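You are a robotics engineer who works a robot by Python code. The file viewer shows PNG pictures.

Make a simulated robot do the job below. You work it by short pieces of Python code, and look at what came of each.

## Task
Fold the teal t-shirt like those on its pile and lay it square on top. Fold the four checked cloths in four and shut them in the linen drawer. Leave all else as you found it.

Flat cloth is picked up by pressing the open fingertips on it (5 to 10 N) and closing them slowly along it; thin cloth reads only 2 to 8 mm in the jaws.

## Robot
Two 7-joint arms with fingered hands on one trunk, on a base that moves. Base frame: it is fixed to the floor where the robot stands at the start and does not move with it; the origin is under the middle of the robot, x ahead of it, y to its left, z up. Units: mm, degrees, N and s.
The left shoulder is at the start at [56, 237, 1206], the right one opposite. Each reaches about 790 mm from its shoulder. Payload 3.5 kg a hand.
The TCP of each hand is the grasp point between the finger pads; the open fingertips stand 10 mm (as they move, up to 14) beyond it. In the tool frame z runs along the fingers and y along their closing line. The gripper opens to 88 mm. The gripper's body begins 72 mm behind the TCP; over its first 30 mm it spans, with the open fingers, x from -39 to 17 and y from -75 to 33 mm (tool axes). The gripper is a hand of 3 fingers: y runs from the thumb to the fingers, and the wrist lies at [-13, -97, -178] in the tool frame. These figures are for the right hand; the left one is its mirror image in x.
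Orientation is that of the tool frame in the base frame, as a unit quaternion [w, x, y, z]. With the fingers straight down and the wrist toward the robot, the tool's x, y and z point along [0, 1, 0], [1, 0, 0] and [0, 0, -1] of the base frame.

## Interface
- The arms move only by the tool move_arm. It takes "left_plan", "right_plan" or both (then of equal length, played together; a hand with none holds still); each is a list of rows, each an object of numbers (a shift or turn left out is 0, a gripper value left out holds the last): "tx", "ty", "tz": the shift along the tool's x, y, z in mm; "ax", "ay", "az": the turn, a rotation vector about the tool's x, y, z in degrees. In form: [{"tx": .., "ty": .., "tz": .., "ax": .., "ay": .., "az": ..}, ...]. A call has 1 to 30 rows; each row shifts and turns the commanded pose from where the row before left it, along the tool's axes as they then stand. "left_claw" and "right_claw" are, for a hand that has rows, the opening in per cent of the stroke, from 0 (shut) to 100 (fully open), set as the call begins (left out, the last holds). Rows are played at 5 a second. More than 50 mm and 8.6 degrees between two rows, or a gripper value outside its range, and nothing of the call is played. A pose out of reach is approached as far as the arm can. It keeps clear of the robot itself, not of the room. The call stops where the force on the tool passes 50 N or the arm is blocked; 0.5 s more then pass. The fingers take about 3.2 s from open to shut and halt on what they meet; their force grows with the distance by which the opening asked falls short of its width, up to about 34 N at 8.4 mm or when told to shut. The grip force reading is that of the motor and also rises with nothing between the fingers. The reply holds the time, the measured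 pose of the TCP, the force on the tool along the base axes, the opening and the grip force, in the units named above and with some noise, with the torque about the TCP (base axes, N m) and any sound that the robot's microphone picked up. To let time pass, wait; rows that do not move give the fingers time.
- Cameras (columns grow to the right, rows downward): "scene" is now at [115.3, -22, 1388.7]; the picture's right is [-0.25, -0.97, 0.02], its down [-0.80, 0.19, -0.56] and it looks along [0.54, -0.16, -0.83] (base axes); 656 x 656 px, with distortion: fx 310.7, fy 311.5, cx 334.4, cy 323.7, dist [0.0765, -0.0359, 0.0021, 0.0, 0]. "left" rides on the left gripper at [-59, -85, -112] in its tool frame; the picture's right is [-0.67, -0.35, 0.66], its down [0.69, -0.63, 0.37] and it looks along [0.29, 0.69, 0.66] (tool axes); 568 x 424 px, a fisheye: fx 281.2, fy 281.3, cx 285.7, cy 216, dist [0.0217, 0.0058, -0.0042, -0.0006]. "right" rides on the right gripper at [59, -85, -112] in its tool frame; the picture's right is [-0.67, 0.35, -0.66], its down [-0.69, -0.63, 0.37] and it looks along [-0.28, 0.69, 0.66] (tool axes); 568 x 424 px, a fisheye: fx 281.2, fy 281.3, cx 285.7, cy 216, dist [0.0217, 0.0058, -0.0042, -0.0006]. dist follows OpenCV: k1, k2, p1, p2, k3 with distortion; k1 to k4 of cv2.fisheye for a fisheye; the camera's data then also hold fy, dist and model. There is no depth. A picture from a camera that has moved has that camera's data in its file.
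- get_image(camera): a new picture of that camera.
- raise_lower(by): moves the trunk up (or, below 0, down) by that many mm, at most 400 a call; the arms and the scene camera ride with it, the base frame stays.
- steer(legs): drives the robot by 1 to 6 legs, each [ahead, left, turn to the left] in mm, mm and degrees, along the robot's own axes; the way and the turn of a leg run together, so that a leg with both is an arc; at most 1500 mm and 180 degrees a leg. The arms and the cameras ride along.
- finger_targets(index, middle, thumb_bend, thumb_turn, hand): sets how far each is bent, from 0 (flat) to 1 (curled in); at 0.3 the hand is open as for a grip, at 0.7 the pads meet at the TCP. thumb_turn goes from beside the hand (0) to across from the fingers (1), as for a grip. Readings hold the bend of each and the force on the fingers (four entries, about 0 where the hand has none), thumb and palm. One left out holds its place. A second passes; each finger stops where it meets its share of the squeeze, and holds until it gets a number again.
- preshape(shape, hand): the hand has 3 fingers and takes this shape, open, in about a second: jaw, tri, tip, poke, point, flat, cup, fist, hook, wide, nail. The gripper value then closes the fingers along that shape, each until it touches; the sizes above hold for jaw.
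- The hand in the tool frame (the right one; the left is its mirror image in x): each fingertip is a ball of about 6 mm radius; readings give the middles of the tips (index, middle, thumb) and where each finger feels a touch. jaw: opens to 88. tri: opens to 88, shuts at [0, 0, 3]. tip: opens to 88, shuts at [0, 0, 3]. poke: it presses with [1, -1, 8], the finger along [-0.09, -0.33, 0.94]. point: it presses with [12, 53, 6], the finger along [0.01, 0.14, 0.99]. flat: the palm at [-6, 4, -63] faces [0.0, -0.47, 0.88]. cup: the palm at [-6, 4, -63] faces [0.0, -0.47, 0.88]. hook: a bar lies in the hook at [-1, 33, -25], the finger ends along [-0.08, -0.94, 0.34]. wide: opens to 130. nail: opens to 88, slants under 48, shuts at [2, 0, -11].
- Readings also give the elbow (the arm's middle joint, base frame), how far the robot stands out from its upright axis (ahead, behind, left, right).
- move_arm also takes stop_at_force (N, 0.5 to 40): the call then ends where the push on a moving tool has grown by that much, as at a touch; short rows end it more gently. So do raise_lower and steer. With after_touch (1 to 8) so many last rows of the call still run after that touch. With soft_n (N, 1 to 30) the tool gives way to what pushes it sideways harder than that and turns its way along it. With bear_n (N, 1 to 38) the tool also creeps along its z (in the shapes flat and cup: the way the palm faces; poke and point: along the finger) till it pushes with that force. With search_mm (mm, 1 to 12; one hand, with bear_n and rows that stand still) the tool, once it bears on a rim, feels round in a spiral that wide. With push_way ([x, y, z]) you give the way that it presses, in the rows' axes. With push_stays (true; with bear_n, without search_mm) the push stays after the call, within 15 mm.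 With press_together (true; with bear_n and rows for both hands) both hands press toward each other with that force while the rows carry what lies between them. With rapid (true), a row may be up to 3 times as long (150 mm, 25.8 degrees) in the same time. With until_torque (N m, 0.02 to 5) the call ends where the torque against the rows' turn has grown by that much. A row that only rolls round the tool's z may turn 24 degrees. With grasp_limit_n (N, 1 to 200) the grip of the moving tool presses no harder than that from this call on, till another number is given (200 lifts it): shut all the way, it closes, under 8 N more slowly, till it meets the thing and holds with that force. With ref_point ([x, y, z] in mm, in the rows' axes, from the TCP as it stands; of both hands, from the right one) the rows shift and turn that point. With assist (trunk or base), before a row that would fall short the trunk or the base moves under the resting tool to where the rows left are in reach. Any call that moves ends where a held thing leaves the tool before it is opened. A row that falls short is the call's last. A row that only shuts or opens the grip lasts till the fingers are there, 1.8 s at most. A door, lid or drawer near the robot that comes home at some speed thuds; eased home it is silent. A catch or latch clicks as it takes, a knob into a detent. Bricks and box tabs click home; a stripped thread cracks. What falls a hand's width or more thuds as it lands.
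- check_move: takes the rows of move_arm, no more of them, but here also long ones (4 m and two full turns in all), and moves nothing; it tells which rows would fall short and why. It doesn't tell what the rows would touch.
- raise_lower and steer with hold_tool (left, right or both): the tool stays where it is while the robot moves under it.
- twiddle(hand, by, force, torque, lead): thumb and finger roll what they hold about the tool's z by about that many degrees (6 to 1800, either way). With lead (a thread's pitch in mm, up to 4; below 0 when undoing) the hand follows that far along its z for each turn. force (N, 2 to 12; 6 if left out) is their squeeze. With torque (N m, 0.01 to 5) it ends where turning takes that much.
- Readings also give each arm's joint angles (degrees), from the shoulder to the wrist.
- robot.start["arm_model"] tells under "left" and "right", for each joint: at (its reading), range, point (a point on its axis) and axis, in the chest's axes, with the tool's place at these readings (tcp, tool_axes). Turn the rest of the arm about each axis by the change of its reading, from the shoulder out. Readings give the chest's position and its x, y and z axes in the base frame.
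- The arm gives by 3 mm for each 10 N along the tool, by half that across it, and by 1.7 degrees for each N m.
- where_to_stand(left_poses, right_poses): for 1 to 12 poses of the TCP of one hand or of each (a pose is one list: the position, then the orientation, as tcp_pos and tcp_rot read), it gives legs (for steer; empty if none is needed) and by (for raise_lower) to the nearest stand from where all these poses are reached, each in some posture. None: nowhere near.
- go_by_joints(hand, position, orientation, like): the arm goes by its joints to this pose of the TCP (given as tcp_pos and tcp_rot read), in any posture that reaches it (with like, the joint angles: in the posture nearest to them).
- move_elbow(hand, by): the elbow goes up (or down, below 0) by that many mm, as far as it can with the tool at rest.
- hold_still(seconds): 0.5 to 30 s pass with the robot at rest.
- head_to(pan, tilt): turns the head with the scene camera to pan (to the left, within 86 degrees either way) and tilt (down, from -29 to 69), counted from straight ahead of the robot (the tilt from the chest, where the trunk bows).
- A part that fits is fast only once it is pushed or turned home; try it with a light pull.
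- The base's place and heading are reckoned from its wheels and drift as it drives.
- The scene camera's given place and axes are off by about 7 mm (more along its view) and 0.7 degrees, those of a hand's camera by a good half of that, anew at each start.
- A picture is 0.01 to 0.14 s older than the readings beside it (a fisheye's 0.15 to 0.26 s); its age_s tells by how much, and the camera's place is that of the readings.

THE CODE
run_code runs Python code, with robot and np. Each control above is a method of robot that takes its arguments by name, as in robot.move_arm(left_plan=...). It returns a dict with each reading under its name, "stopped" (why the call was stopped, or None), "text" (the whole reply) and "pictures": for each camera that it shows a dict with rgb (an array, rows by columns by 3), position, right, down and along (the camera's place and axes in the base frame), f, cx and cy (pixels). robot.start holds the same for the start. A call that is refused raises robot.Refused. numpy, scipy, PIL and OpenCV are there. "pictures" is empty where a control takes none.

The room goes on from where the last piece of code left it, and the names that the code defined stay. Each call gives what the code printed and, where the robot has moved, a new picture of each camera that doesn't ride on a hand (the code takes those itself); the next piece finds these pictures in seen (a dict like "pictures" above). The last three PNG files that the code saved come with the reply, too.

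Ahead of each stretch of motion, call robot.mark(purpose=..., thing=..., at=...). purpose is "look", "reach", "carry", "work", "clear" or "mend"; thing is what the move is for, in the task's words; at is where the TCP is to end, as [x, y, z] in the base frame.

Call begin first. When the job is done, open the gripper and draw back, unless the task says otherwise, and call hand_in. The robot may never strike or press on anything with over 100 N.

Request:
begin()

```text
The code runs in /workdir/runs/start0.
t: 0.0
left_tcp_pos: [540.4, 158.9, 1132.5]
left_tcp_rot: [-0.001, 0.708, 0.706, 0.0]
left_force: [0.0, 0.0, 0.0]
left_ft_torque: [0.0, 0.0, 0.0]
left_gripper_width: 87.6
left_grasp_force: 0.0
left_shape: jaw
left_bend: [0.3, 0.3, 0.3, 0.97]
left_finger forces: [0.1, 0.0, 0.0, 0.0, 0.1, 0.0]
left_fingertips: [[-4.7, 48.7, 1.9], [9.4, 50.1, 3.3], [0.1, -50.3, 1.7]]
left_joint angles: [67.2, -13.3, 24.3, 104.6, 46.0, -162.7, 59.4]
left_elbow: [299.0, 124.0, 1067.0]
right_tcp_pos: [386.2, -287.5, 842.6]
right_tcp_rot: [-0.001, 0.706, 0.708, -0.002]
right_force: [0.0, 0.0, 0.0]
right_ft_torque: [0.0, 0.0, 0.0]
right_gripper_width: 87.6
right_grasp_force: 0.1
right_shape: jaw
right_bend: [0.3, 0.3, 0.3, 0.97]
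right_finger forces: [0.0, 0.1, 0.0, 0.0, 0.1, 0.0]
right_fingertips: [[5.0, 49.1, 2.4], [-9.5, 49.6, 3.4], [-0.2, -51.0, 1.4]]
right_joint angles: [3.0, 53.1, -20.0, 127.9, 46.5, -82.9, 68.6]
right_elbow: [61.0, -475.0, 1006.0]
trunk travel left (down, up): [-274.0, 180.0]
robot x, y, heading: [-1.6, 2.0, 0.2]
stands out: [600.0, 230.0, 320.0, 550.0]
chest position: [-0.9, -1.5, 1198.6]
chest axes: [[0.996, 0.0001, -0.0896], [0.0, 1.0, 0.0012], [0.0896, -0.0012, 0.996]]
head pan, tilt: [-14.5, 50.9]
at 0 s; pictures: scene
```

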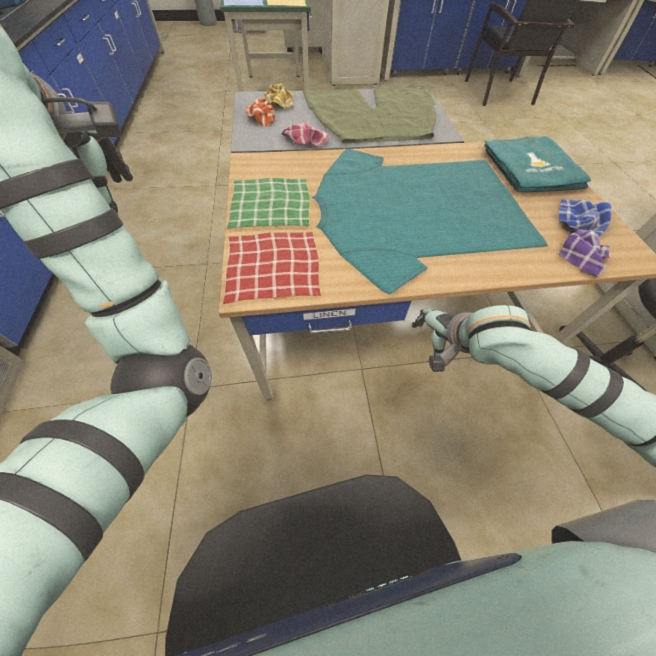

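```python
import numpy as np, cv2, json
from PIL import Image
s=robot.start
print(s.keys())
print({k:v for k,v in s['pictures']['scene'].items() if k!='rgb'})
print(s['arm_model'])
p=robot.get_image(camera='scene')
print(p.keys()); 
pic=p['pictures']['scene']
print({k:v for k,v in pic.items() if k!='rgb'})
im=Image.fromarray(pic['rgb'])
im.crop((200,60,656,360)).resize((1596,1050),Image.LANCZOS).save('a.png')
l=robot.get_image(camera='left')['pictures']['left']; r=robot.get_image(camera='right')['pictures']['right']
Image.fromarray(l['rgb']).resize((1136,848),Image.LANCZOS).save('b.png');Image.fromarray(r['rgb']).resize((1136,848),Image.LANCZOS).save('c.png')
print({k:v for k,v in l.items() if k!='rgb'})
```

```text
dict_keys(['stopped', 'text', 't', 'left_tcp_pos', 'left_tcp_rot', 'left_force', 'left_ft_torque', 'left_gripper_width', 'left_grasp_force', 'left_shape', 'left_bend', 'left_finger forces', 'left_fingertips', 'left_joint angles', 'left_elbow', 'right_tcp_pos', 'right_tcp_rot', 'right_force', 'right_ft_torque', 'right_gripper_width', 'right_grasp_force', 'right_shape', 'right_bend', 'right_finger forces', 'right_fingertips', 'right_joint angles', 'right_elbow', 'trunk travel left (down, up)', 'robot x, y, heading', 'stands out', 'chest position', 'chest axes', 'head pan, tilt', 'pictures', 'arm_model'])
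{'position': array([ 115.3,  -22. , 1388.7]), 'right': array([-0.2486, -0.9684,  0.0212]), 'down': array([-0.8049,  0.1944, -0.5607]), 'along': array([ 0.5389, -0.1565, -0.8277]), 'f': 310.7, 'cx': 334.4, 'cy': 323.7, 'fy': 311.5, 'dist': array([ 0.0765, -0.0359,  0.0021,  0.    ,  0.    ]), 'model': 'radial', 'age_s': 0.109}
{'left': {'at': [67.23, -13.34, 24.26, 104.64, 46.0, -162.7, 59.45], 'range': [[-66.0, 170.0], [-23.0, 147.0], [-147.0, 147.0], [2.0, 144.0], [-164.0, 164.0], [-164.0, 164.0], [-172.0, 172.0]], 'point': [[37.2, 174.5, 0.8], [55.5, 238.3, 12.4], [127.4, 203.3, -29.7], [310.7, 124.9, -104.0], [366.6, 134.0, -26.6], [429.8, 174.6, 152.8], [466.7, 174.5, 112.0]], 'axis': [[0.0006, -0.9557, -0.2944], [0.385, -0.2715, 0.8821], [-0.7953, 0.3874, 0.4663], [-0.2687, -0.9148, 0.3016], [-0.3248, -0.2088, -0.9225], [-0.8889, -0.4393, -0.1298], [-0.6715, 0.0012, 0.741]], 'slides': [False, False, False, False, False, False, False], 'tcp': [542.3, 161.7, -15.6], 'tool_axes': [[0.0011, 1.0, -0.0006], [0.9959, -0.001, 0.0903], [0.0903, -0.0007, -0.9959]]}, 'right': {'at': [2.98, 53.12, -20.03, 127.89, 46.48, -82.89, 68.65], 'range': [[-66.0, 170.0], [-23.0, 147.0], [-147.0, 147.0], [2.0, 144.0], [-164.0, 164.0], [-164.0, 164.0], [-172.0, 172.0]], 'point': [[37.2, -171.6, 1.2], [38.2, -238.9, 1.3], [42.1, -311.2, -52.7], [78.7, -473.6, -185.2], [162.6, -427.1, -185.5], [303.0, -297.8, -148.7], [339.9, -297.9, -189.5]], 'axis': [[-0.0008, -0.955, 0.2967], [-0.9985, -0.0153, -0.052], [0.0434, -0.8003, -0.598], [0.3116, -0.5579, 0.7692], [0.7224, 0.665, 0.1896], [0.9347, -0.3119, 0.1704], [0.6702, -0.0007, -0.7422]], 'slides': [False, False, False, False, False, False, False], 'tcp': [415.2, -285.4, -317.3], 'tool_axes': [[-0.003, 1.0, -0.0036], [0.9961, 0.0033, 0.0885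], [0.0885, -0.0033, -0.9961]]}}
dict_keys(['stopped', 'text', 'taken', 'pictures'])
{'position': array([ 115.3,  -22. , 1388.7]), 'right': array([-0.2486, -0.9684,  0.0212]), 'down': array([-0.8049,  0.1944, -0.5607]), 'along': array([ 0.5389, -0.1565, -0.8277]), 'f': 310.7, 'cx': 334.4, 'cy': 323.7, 'fy': 311.5, 'dist': array([ 0.0765, -0.0359,  0.0021,  0.    ,  0.    ]), 'model': 'radial', 'age_s': 0.109}
{'position': array([ 455.5,   99. , 1244.6]), 'right': array([-0.3505, -0.6686, -0.6558]), 'down': array([-0.629 ,  0.6869, -0.3643]), 'along': array([ 0.694 ,  0.2848, -0.6613]), 'f': 281.2, 'cx': 285.7, 'cy': 216.0, 'fy': 281.3, 'dist': array([ 0.0217,  0.0058, -0.0042, -0.0006]), 'model': 'fisheye', 'age_s': 0.2}
at 0 s; pictures: a.png, b.png, c.png
```

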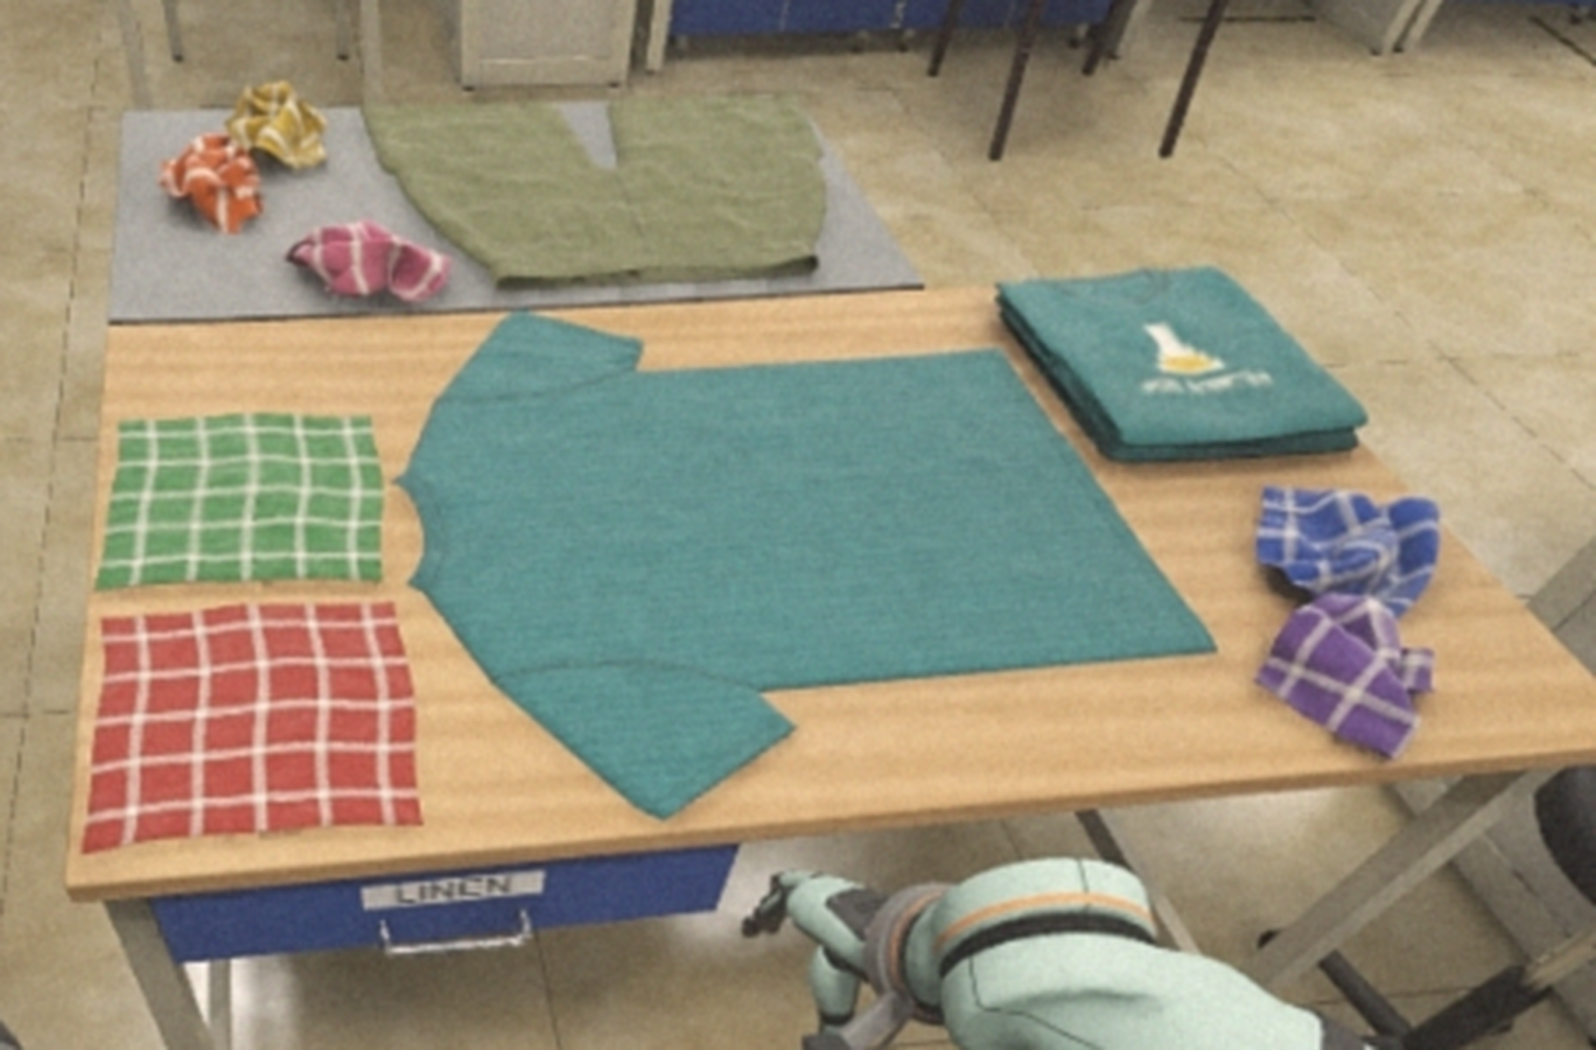

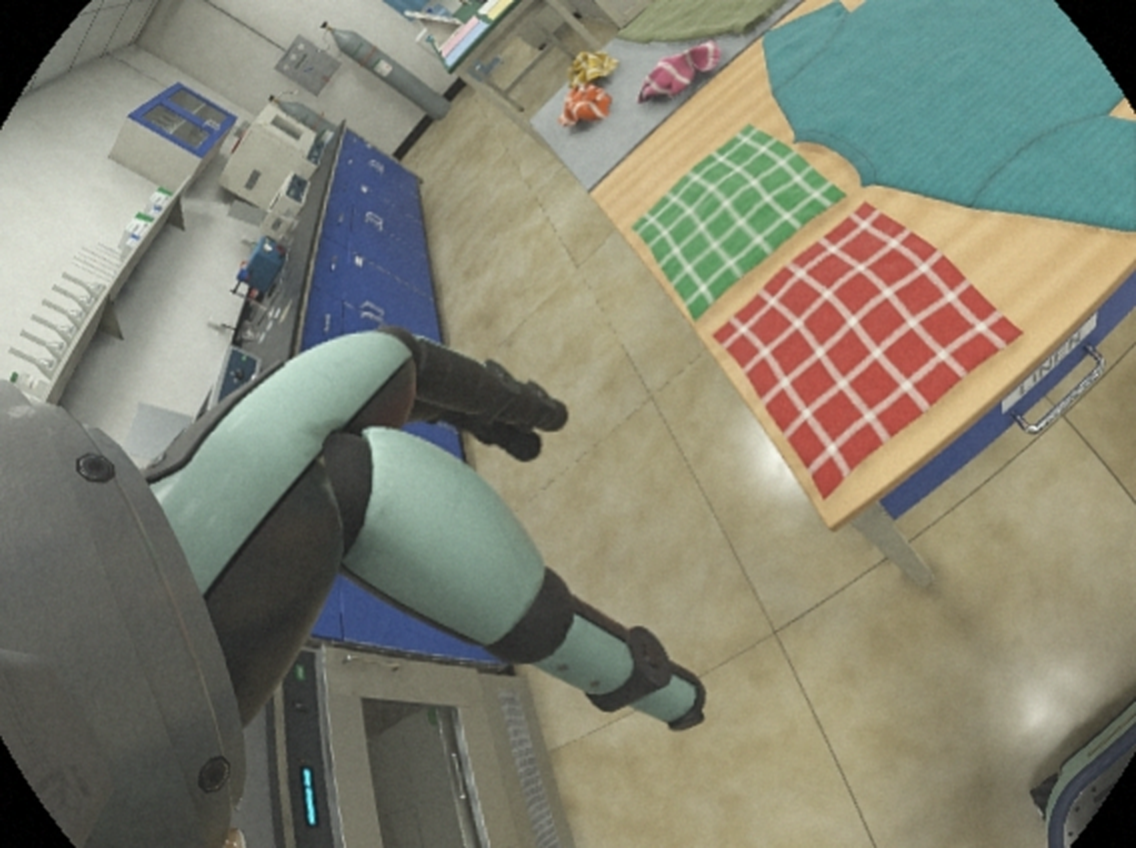

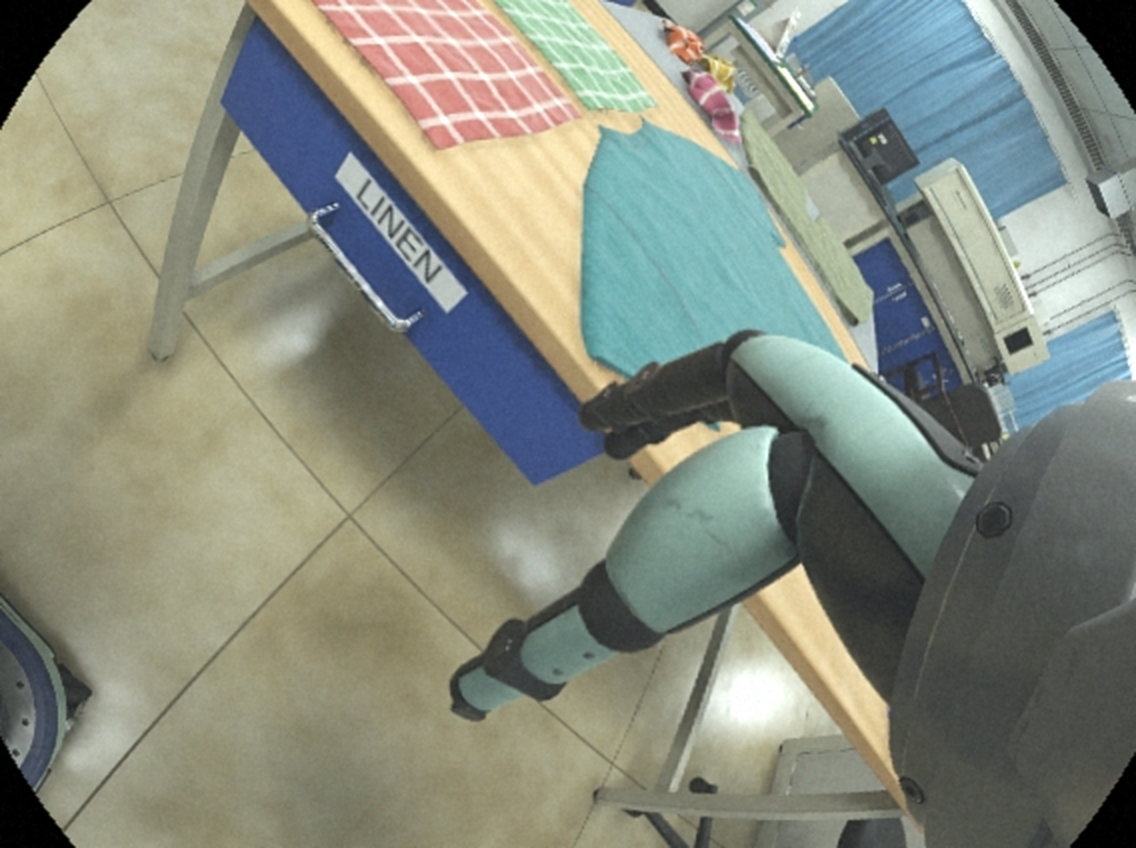

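```python
import numpy as np, cv2
from scipy.spatial.transform import Rotation as Rot
from PIL import Image, ImageDraw
np.set_printoptions(precision=1,suppress=True,linewidth=160)
def Kof(p): return np.array([[p['f'],0,p['cx']],[0,p.get('fy',p['f']),p['cy']],[0,0,1.]])
def Rof(p): return np.array([p['right'],p['down'],p['along']],float).T
def rays(p,uv):
    uv=np.array(uv,float).reshape(-1,1,2)
    if p['model']=='fisheye':
        x=(uv[:,0,0]-p['cx'])/p['f']; y=(uv[:,0,1]-p['cy'])/p['fy']
        td=np.hypot(x,y); t=td.copy(); k=p['dist']
        for i in range(20): t=td/(1+k[0]*t**2+k[1]*t**4+k[2]*t**6+k[3]*t**8)
        s=np.sin(t)/np.maximum(td,1e-9)
        d=np.stack([x*s,y*s,np.cos(t)],1)
    else:
        n=cv2.undistortPointsIter(uv,Kof(p),np.array(p['dist'],float),None,None,(3,50,1e-9))[:,0]
        d=np.c_[n,np.ones(len(n))]
    d=d@Rof(p).T
    return d/np.linalg.norm(d,axis=1)[:,None]
def proj(p,P):
    P=np.array(P,float).reshape(-1,3); c=(P-p['position'])@Rof(p)
    if p['model']=='fisheye':
        r=np.hypot(c[:,0],c[:,1]); t=np.arctan2(r,c[:,2]); k=p['dist']
        td=t*(1+k[0]*t**2+k[1]*t**4+k[2]*t**6+k[3]*t**8)
        return np.c_[p['cx']+p['f']*td*c[:,0]/np.maximum(r,1e-9),p['cy']+p['fy']*td*c[:,1]/np.maximum(r,1e-9)]
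    z=np.maximum(c[:,2],1e-3); x=c[:,0]/z;y=c[:,1]/z; r2=x*x+y*y; k=p['dist']
    f=1+k[0]*r2+k[1]*r2**2+k[4]*r2**3
    xd=x*f+2*k[2]*x*y+k[3]*(r2+2*x*x); yd=y*f+k[2]*(r2+2*y*y)+2*k[3]*x*y
    bad=(r2>2.6)|(c[:,2]<=0)
    o=np.c_[p['cx']+p['f']*xd,p['cy']+p['fy']*yd]; o[bad]=-1000
    return o
def onz(p,uv,z):
    d=rays(p,uv); t=(z-p['position'][2])/d[:,2]
    return p['position']+d*t[:,None]
def tri(obs):
    A=np.zeros((3,3));b=np.zeros(3);L=[]
    for p,uv in obs:
        d=rays(p,[uv])[0]; M=np.eye(3)-np.outer(d,d); A+=M;b+=M@p['position'];L.append((M,p['position']))
    X=np.linalg.solve(A,b); return X,np.array([np.linalg.norm(M@(X-o)) for M,o in L])
def ortho(p,x0,x1,y0,y1,z,sc=1.0,grid=50,name=None,pts=None):
    # up = +x, left = +y
    H=int((x1-x0)*sc);W=int((y1-y0)*sc)
    xs=x1-(np.arange(H)+.5)/sc; ys=y1-(np.arange(W)+.5)/sc
    X,Y=np.meshgrid(xs,ys,indexing='ij')
    uv=proj(p,np.c_[X.ravel(),Y.ravel(),np.full(X.size,z)]).astype(np.float32).reshape(H,W,2)
    o=cv2.remap(p['rgb'],uv[...,0],uv[...,1],cv2.INTER_CUBIC)
    raw=o.copy()
    if grid:
        ov=o.copy()
        for x in range(int(np.ceil(x0/grid))*grid,int(x1)+1,grid):
            r=int((x1-x)*sc); cv2.line(ov,(0,r),(W,r),(255,255,255) if x%100 else (0,0,0),1)
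        for y in range(int(np.ceil(y0/grid))*grid,int(y1)+1,grid):
            c=int((y1-y)*sc); cv2.line(ov,(c,0),(c,H),(255,255,255) if y%100 else (0,0,0),1)
        o=cv2.addWeighted(ov,.3,o,.7,0)
        for x in range(int(np.ceil(x0/grid))*grid,int(x1)+1,grid):
            cv2.putText(o,str(x),(2,int((x1-x)*sc)-2),0,.42,(255,255,0),1)
        for y in range(int(np.ceil(y0/grid))*grid,int(y1)+1,grid):
            if sc*grid>45 or y%100==0: cv2.putText(o,str(y),(int((y1-y)*sc)+2,12),0,.42,(255,255,0),1)
    if pts is not None:
        for q in pts: cv2.circle(o,(int((y1-q[1])*sc),int((x1-q[0])*sc)),4,(255,0,255),1)
    if name: Image.fromarray(o).save(name)
    return raw
def cam(c): return robot.get_image(camera=c)['pictures'][c]
def crop(p,box,k,name):
    im=Image.fromarray(p['rgb']).crop(box); im=im.resize((int(im.width*k),int(im.height*k)),Image.LANCZOS); im.save(name)
S0,L0,R0=pic,l,r
def A(u,v): return (200+u/3.5-.5,60+v/3.5-.5)
def B(u,v): return (u/2-.5,v/2-.5)
for n,o in dict(red_nl=[(S0,A(82,853)),(L0,B(825,498))],red_nr=[(S0,A(423,824)),(L0,B(1023,332)),(R0,B(438,150))],red_fr=[(S0,A(393,602)),(L0,B(866,202)),(R0,B(582,116))],red_fl=[(S0,A(102,618)),(L0,B(713,336))],
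  g_fr=[(S0,A(371,416)),(L0,B(750,125)),(R0,B(657,105))],g_fl=[(S0,A(120,421)),(L0,B(633,228))],g_nl=[(S0,A(95,590)),(L0,B(696,319))],
  tab=[(S0,A(66,888)),(L0,B(832,527))],h1=[(S0,A(388,948)),(L0,B(1033,431)),(R0,B(314,220))],h2=[(S0,A(527,938)),(L0,B(1102,366)),(R0,B(399,327))]).items():
    print(n,*tri(o))
```

```text
red_nl [684.6 124.  720.5] [0.5 0.5]
red_nr [ 652.1 -131.3  722.9] [3.1 3.9 4.7]
red_fr [ 909.4 -161.2  724.1] [4.5 4.6 7.9]
red_fl [943.7  91.7 723.5] [1.3 1.3]
g_fr [1196.  -197.   723.2] [ 8.   5.4 12.8]
g_fl [1243.5   51.5  721.6] [2.2 2.2]
g_nl [981.6  93.  726.2] [1. 1.]
tab [658.4 137.8 715.2] [1.2 1.2]
h1 [606.7 -91.8 624.3] [0.6 1.9 2.3]
h2 [ 593.3 -205.4  621.7] [4.3 3.  3.8]
at 0 s; pictures: none, as the robot has not moved
```

```python
def avgcam(c,n=6):
    ps=[cam(c) for i in range(n)]
    p=dict(ps[0]); p['rgb']=np.mean([q['rgb'].astype(float) for q in ps],0).round().astype(np.uint8); return p
S0=avgcam('scene',8)
ortho(S0,400,2000,-1400,250,720,sc=.8,grid=100,name='a.png')
crop(S0,(230,70,350,160),10,'b.png')
crop(S0,(470,125,640,290),7,'c.png')
```

```text
at 0 s; pictures: a.png, b.png, c.png
```

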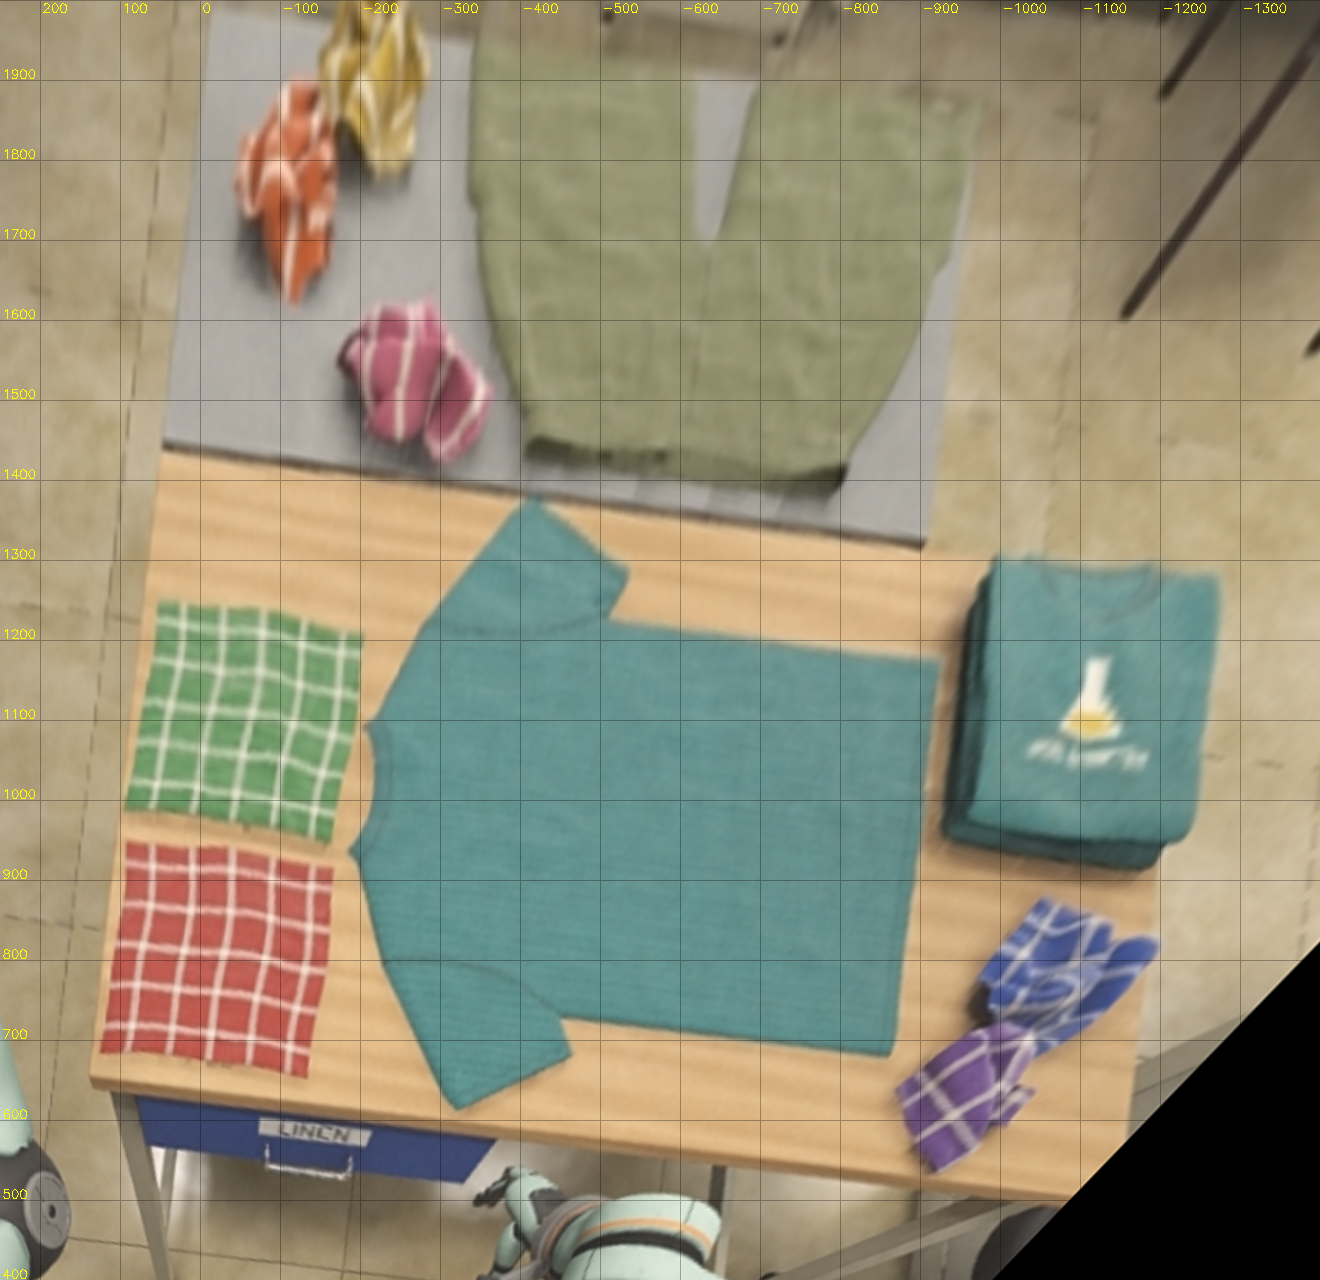

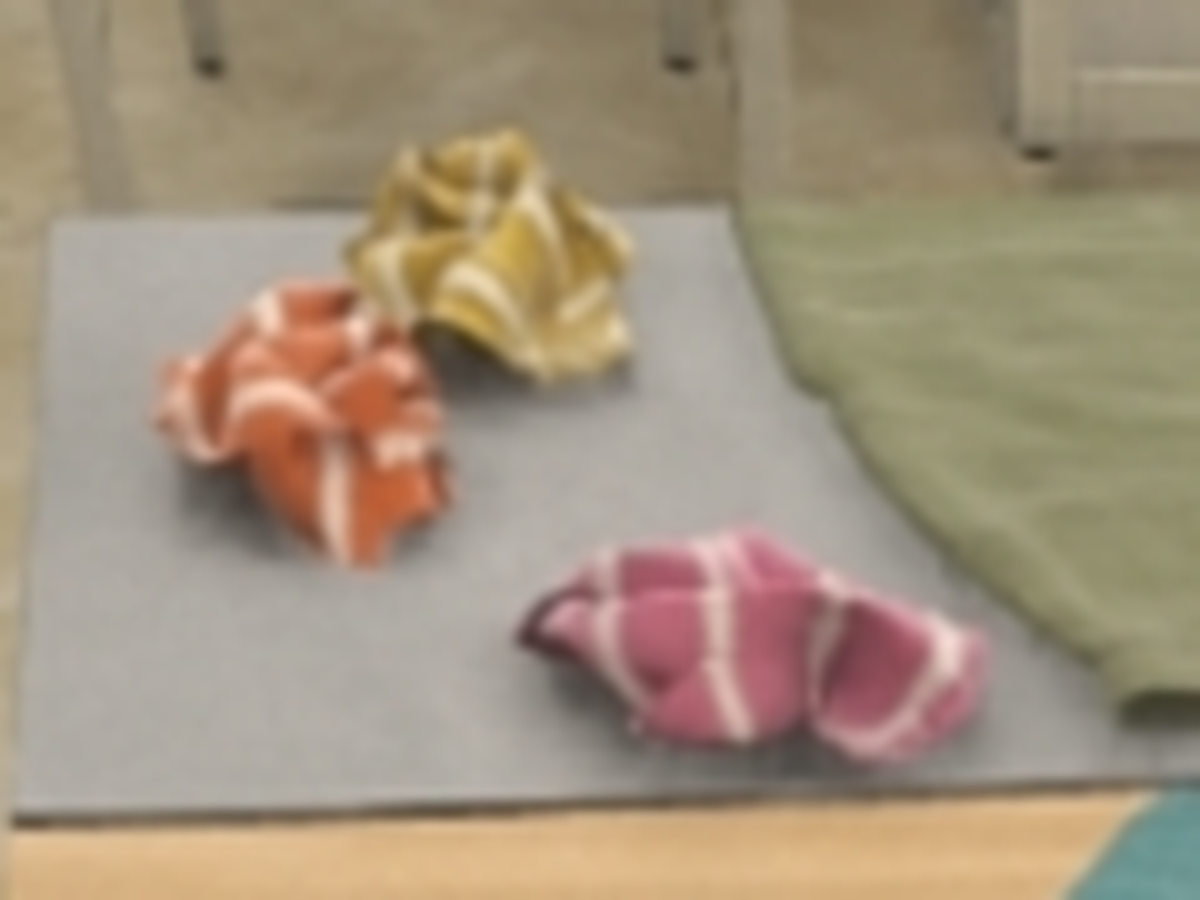

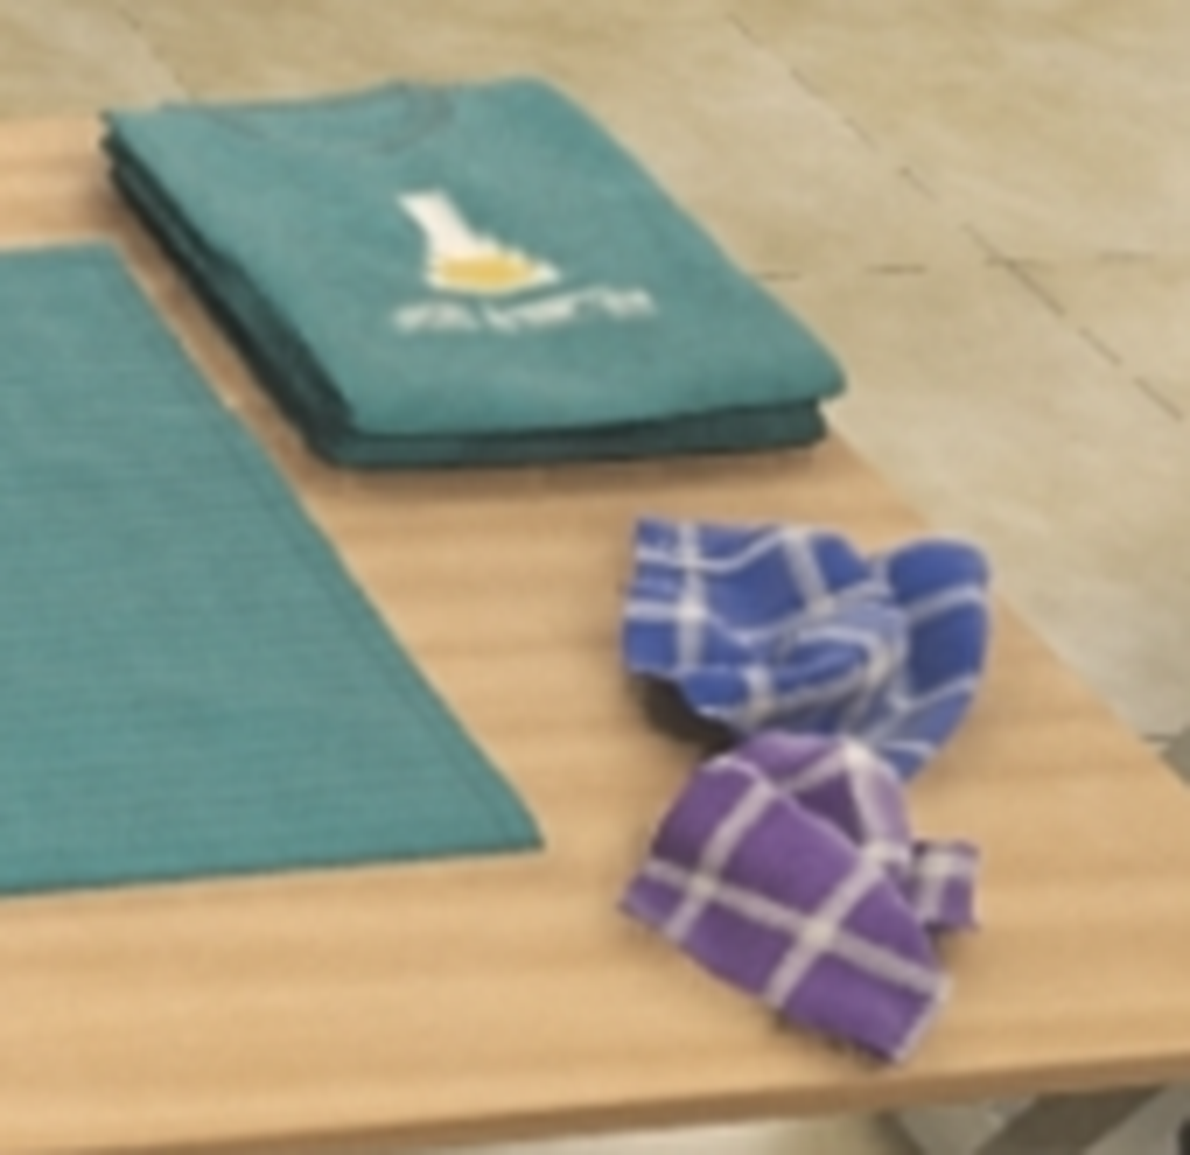

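```python
import time
def C(u,v): return (470+u/7-.5,125+v/7-.5)
e=onz(S0,[A(66,886),A(700,828),A(1590,745)],720); print(e)
e=onz(S0,[A(108,324),A(922,288)],720); print(e, np.degrees(np.arctan2(*(e[0]-e[1])[:2])))
TH=np.radians(-7.1)
def T2B(p):
    p=np.array(p,float);o=p.copy();o[...,0]=p[...,0]*np.cos(TH)-p[...,1]*np.sin(TH);o[...,1]=p[...,0]*np.sin(TH)+p[...,1]*np.cos(TH);return o
def B2T(p):
    p=np.array(p,float);o=p.copy();o[...,0]=p[...,0]*np.cos(TH)+p[...,1]*np.sin(TH);o[...,1]=-p[...,0]*np.sin(TH)+p[...,1]*np.cos(TH);return o
def tcam(p):
    q=dict(p)
    for k in ('position','right','down','along'): q[k]=B2T(p[k])
    return q
ortho(tcam(S0),550,1500,-1200,260,721,sc=1.0,grid=50,name='a.png')
for z in (200,300,400,500): print(z,onz(S0,[(370,476),(240,510),(430,495),(180,580)],z))
print('floor',B2T(onz(S0,[(270,399),(563,340),(575,343),(510,295)],0)))
def Rdown(yaw,tilt=0):
    # tool y heads to yaw (deg, base frame); tilt>0 leans the fingers toward +y tool
    R0=np.array([[0,1,0],[1,0,0],[0,0,-1.]]).T
    return Rot.from_euler('z',yaw,degrees=True).as_matrix()@R0@Rot.from_euler('x',-tilt,degrees=True).as_matrix()
def q_of(R):
    q=Rot.from_matrix(R).as_quat(); return [float(q[3]),float(q[0]),float(q[1]),float(q[2])]
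def R_of(q): return Rot.from_quat([q[1],q[2],q[3],q[0]]).as_matrix()
def pose(pt,yaw=0,tilt=0): return [float(a) for a in T2B(pt)]+q_of(Rdown(yaw+np.degrees(TH),tilt))
for u in (800,1000,1150,1280,1400):
    r=robot.where_to_stand(left_poses=[pose([u,-170,728])],right_poses=[pose([u,-750,728])]); print(u,r.get('text'))
```

```text
[[  655.9   137.7   720. ]
 [  597.8  -346.9   720. ]
 [  509.4 -1090.2   720. ]]
[[1440.9   48.   720. ]
 [1316.7 -902.3  720. ]] 7.445854332102022
200 [[ 251.  -209.1  200. ]
 [ 263.9  226.6  200. ]
 [ 150.8 -385.4  200. ]
 [ 137.1  403.8  200. ]]
300 [[ 239.6 -193.4  300. ]
 [ 251.4  205.7  300. ]
 [ 147.9 -354.9  300. ]
 [ 135.2  368.   300. ]]
400 [[ 228.2 -177.6  400. ]
 [ 238.9  184.7  400. ]
 [ 144.9 -324.3  400. ]
 [ 133.4  332.2  400. ]]
500 [[ 216.8 -161.9  500. ]
 [ 226.4  163.8  500. ]
 [ 141.9 -293.7  500. ]
 [ 131.6  296.3  500. ]]
floor [[  667.7   190.1     0. ]
 [  815.2 -1317.      0. ]
 [  791.7 -1367.5     0. ]
 [ 1131.2 -1181.4    -0. ]]
800 legs: [[225.0, -225.0, 0.0]]
by: -200.0
1000 legs: [[375.0, -300.0, 0.0]]
by: -200.0
1150 legs: [[450.0, -600.0, 0.0]]
by: -200.0
1280 legs: None
by: None
1400 legs: None
by: None
at 0 s; pictures: scene, a.png
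```

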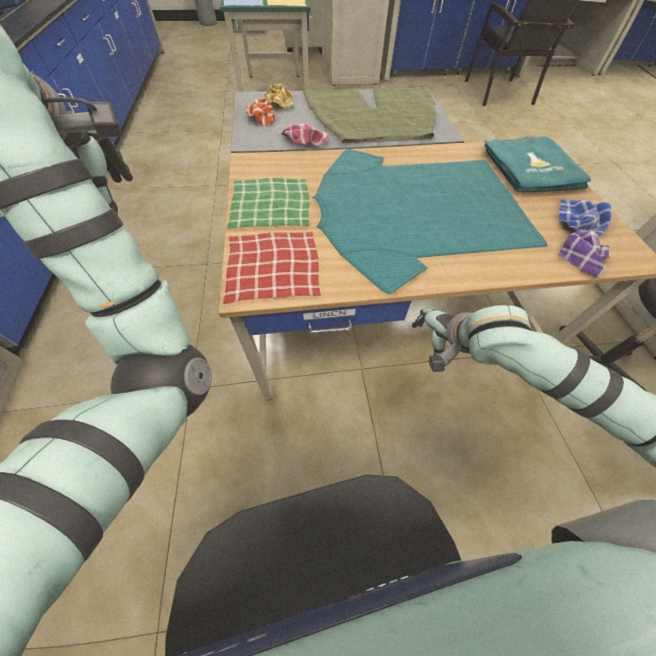

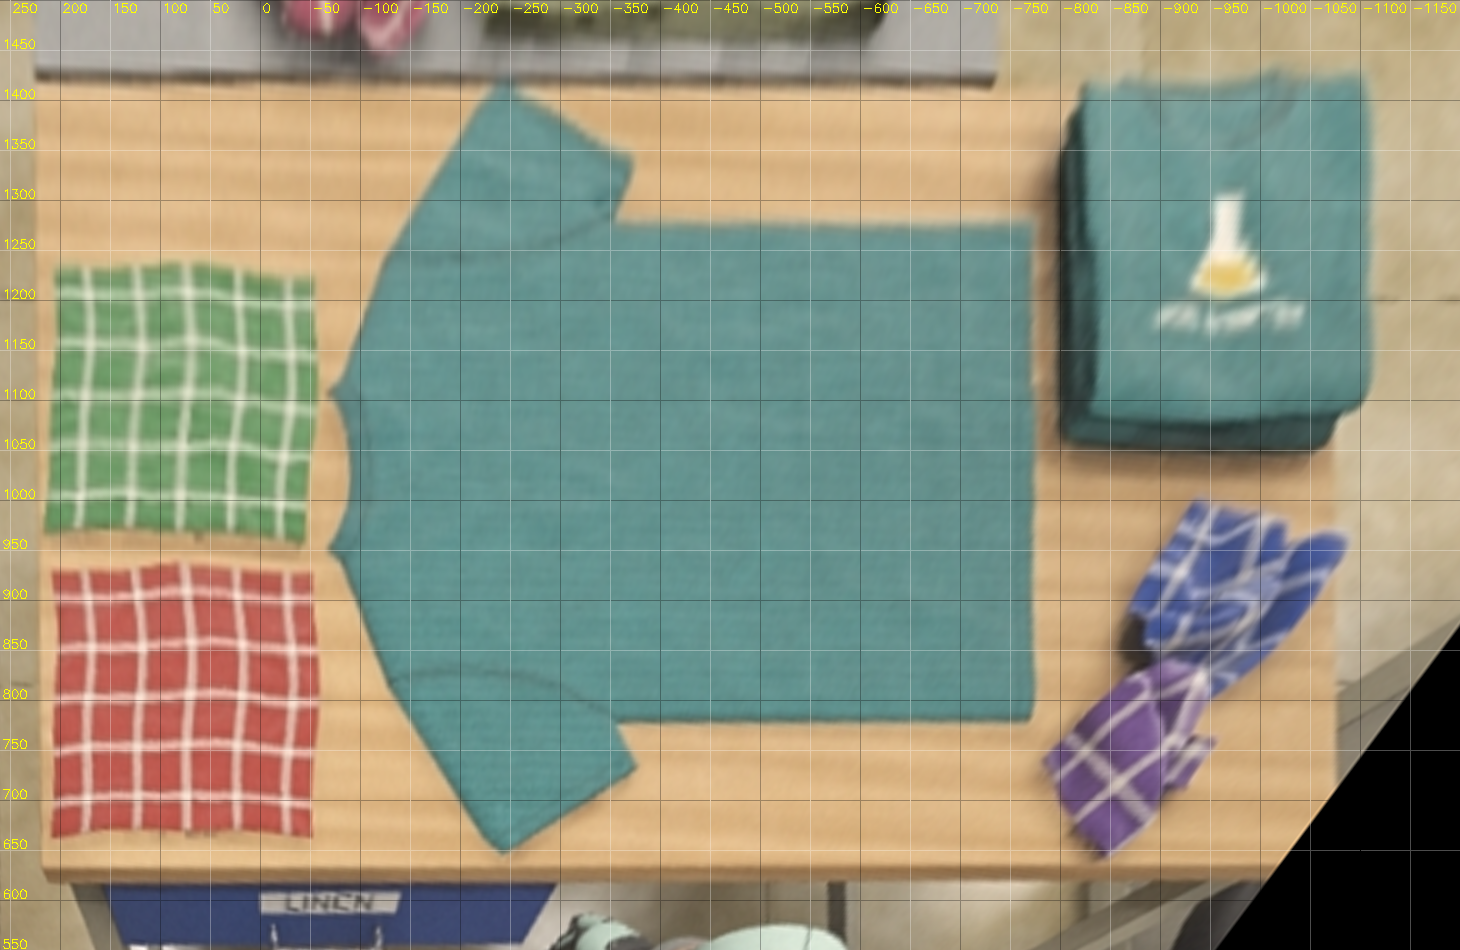

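```python
robot.mark(purpose='look',thing='the pile of t-shirts and the room at the table end',at=[386,-287,843])
t0=time.time()
r=robot.head_to(pan=-52,tilt=35); print(r['text'], time.time()-t0)
S1=avgcam('scene',6)
crop(S1,(0,0,656,656),2,'a.png')
ortho(tcam(S1),-200,2600,-2800,0,0,sc=.4,grid=200,name='b.png')
```

```text
t: 1.4
left_tcp_pos: [540.7, 159.2, 1132.6]
left_tcp_rot: [-0.002, 0.708, 0.706, 0.001]
left_force: [0.4, 0.3, -0.4]
left_ft_torque: [-0.06, 0.0, -0.01]
left_gripper_width: 87.6
left_grasp_force: 0.0
left_shape: jaw
left_bend: [0.3, 0.3, 0.3, 0.97]
left_finger forces: [0.0, 0.1, 0.1, 0.1, 0.0, 0.1]
left_fingertips: [[-4.7, 48.7, 1.9], [9.4, 50.1, 3.3], [0.1, -50.3, 1.7]]
left_joint angles: [67.3, -13.3, 24.3, 104.5, 46.0, -162.7, 59.4]
left_elbow: [300.0, 124.0, 1068.0]
right_tcp_pos: [386.4, -287.1, 842.9]
right_tcp_rot: [-0.001, 0.706, 0.708, -0.001]
right_force: [-0.1, 0.0, 0.0]
right_ft_torque: [-0.01, -0.02, 0.0]
right_gripper_width: 87.6
right_grasp_force: 0.0
right_shape: jaw
right_bend: [0.3, 0.3, 0.3, 0.97]
right_finger forces: [0.0, 0.0, 0.0, 0.1, 0.0, 0.0]
right_fingertips: [[5.0, 49.1, 2.4], [-9.5, 49.6, 3.4], [-0.2, -51.0, 1.4]]
right_joint angles: [3.1, 53.1, -20.0, 127.9, 46.6, -83.0, 68.7]
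right_elbow: [61.0, -475.0, 1006.0]
trunk travel left (down, up): [-274.0, 180.0]
robot x, y, heading: [-1.6, 2.0, 0.2]
stands out: [600.0, 230.0, 320.0, 550.0]
chest position: [-0.9, -1.5, 1198.6]
chest axes: [[0.996, 0.0001, -0.0896], [0.0, 1.0, 0.0012], [0.0896, -0.0012, 0.996]]
head pan, tilt: [-51.9, 35.0] 1.276742696762085
at 1 s; pictures: scene, a.png, b.png
```

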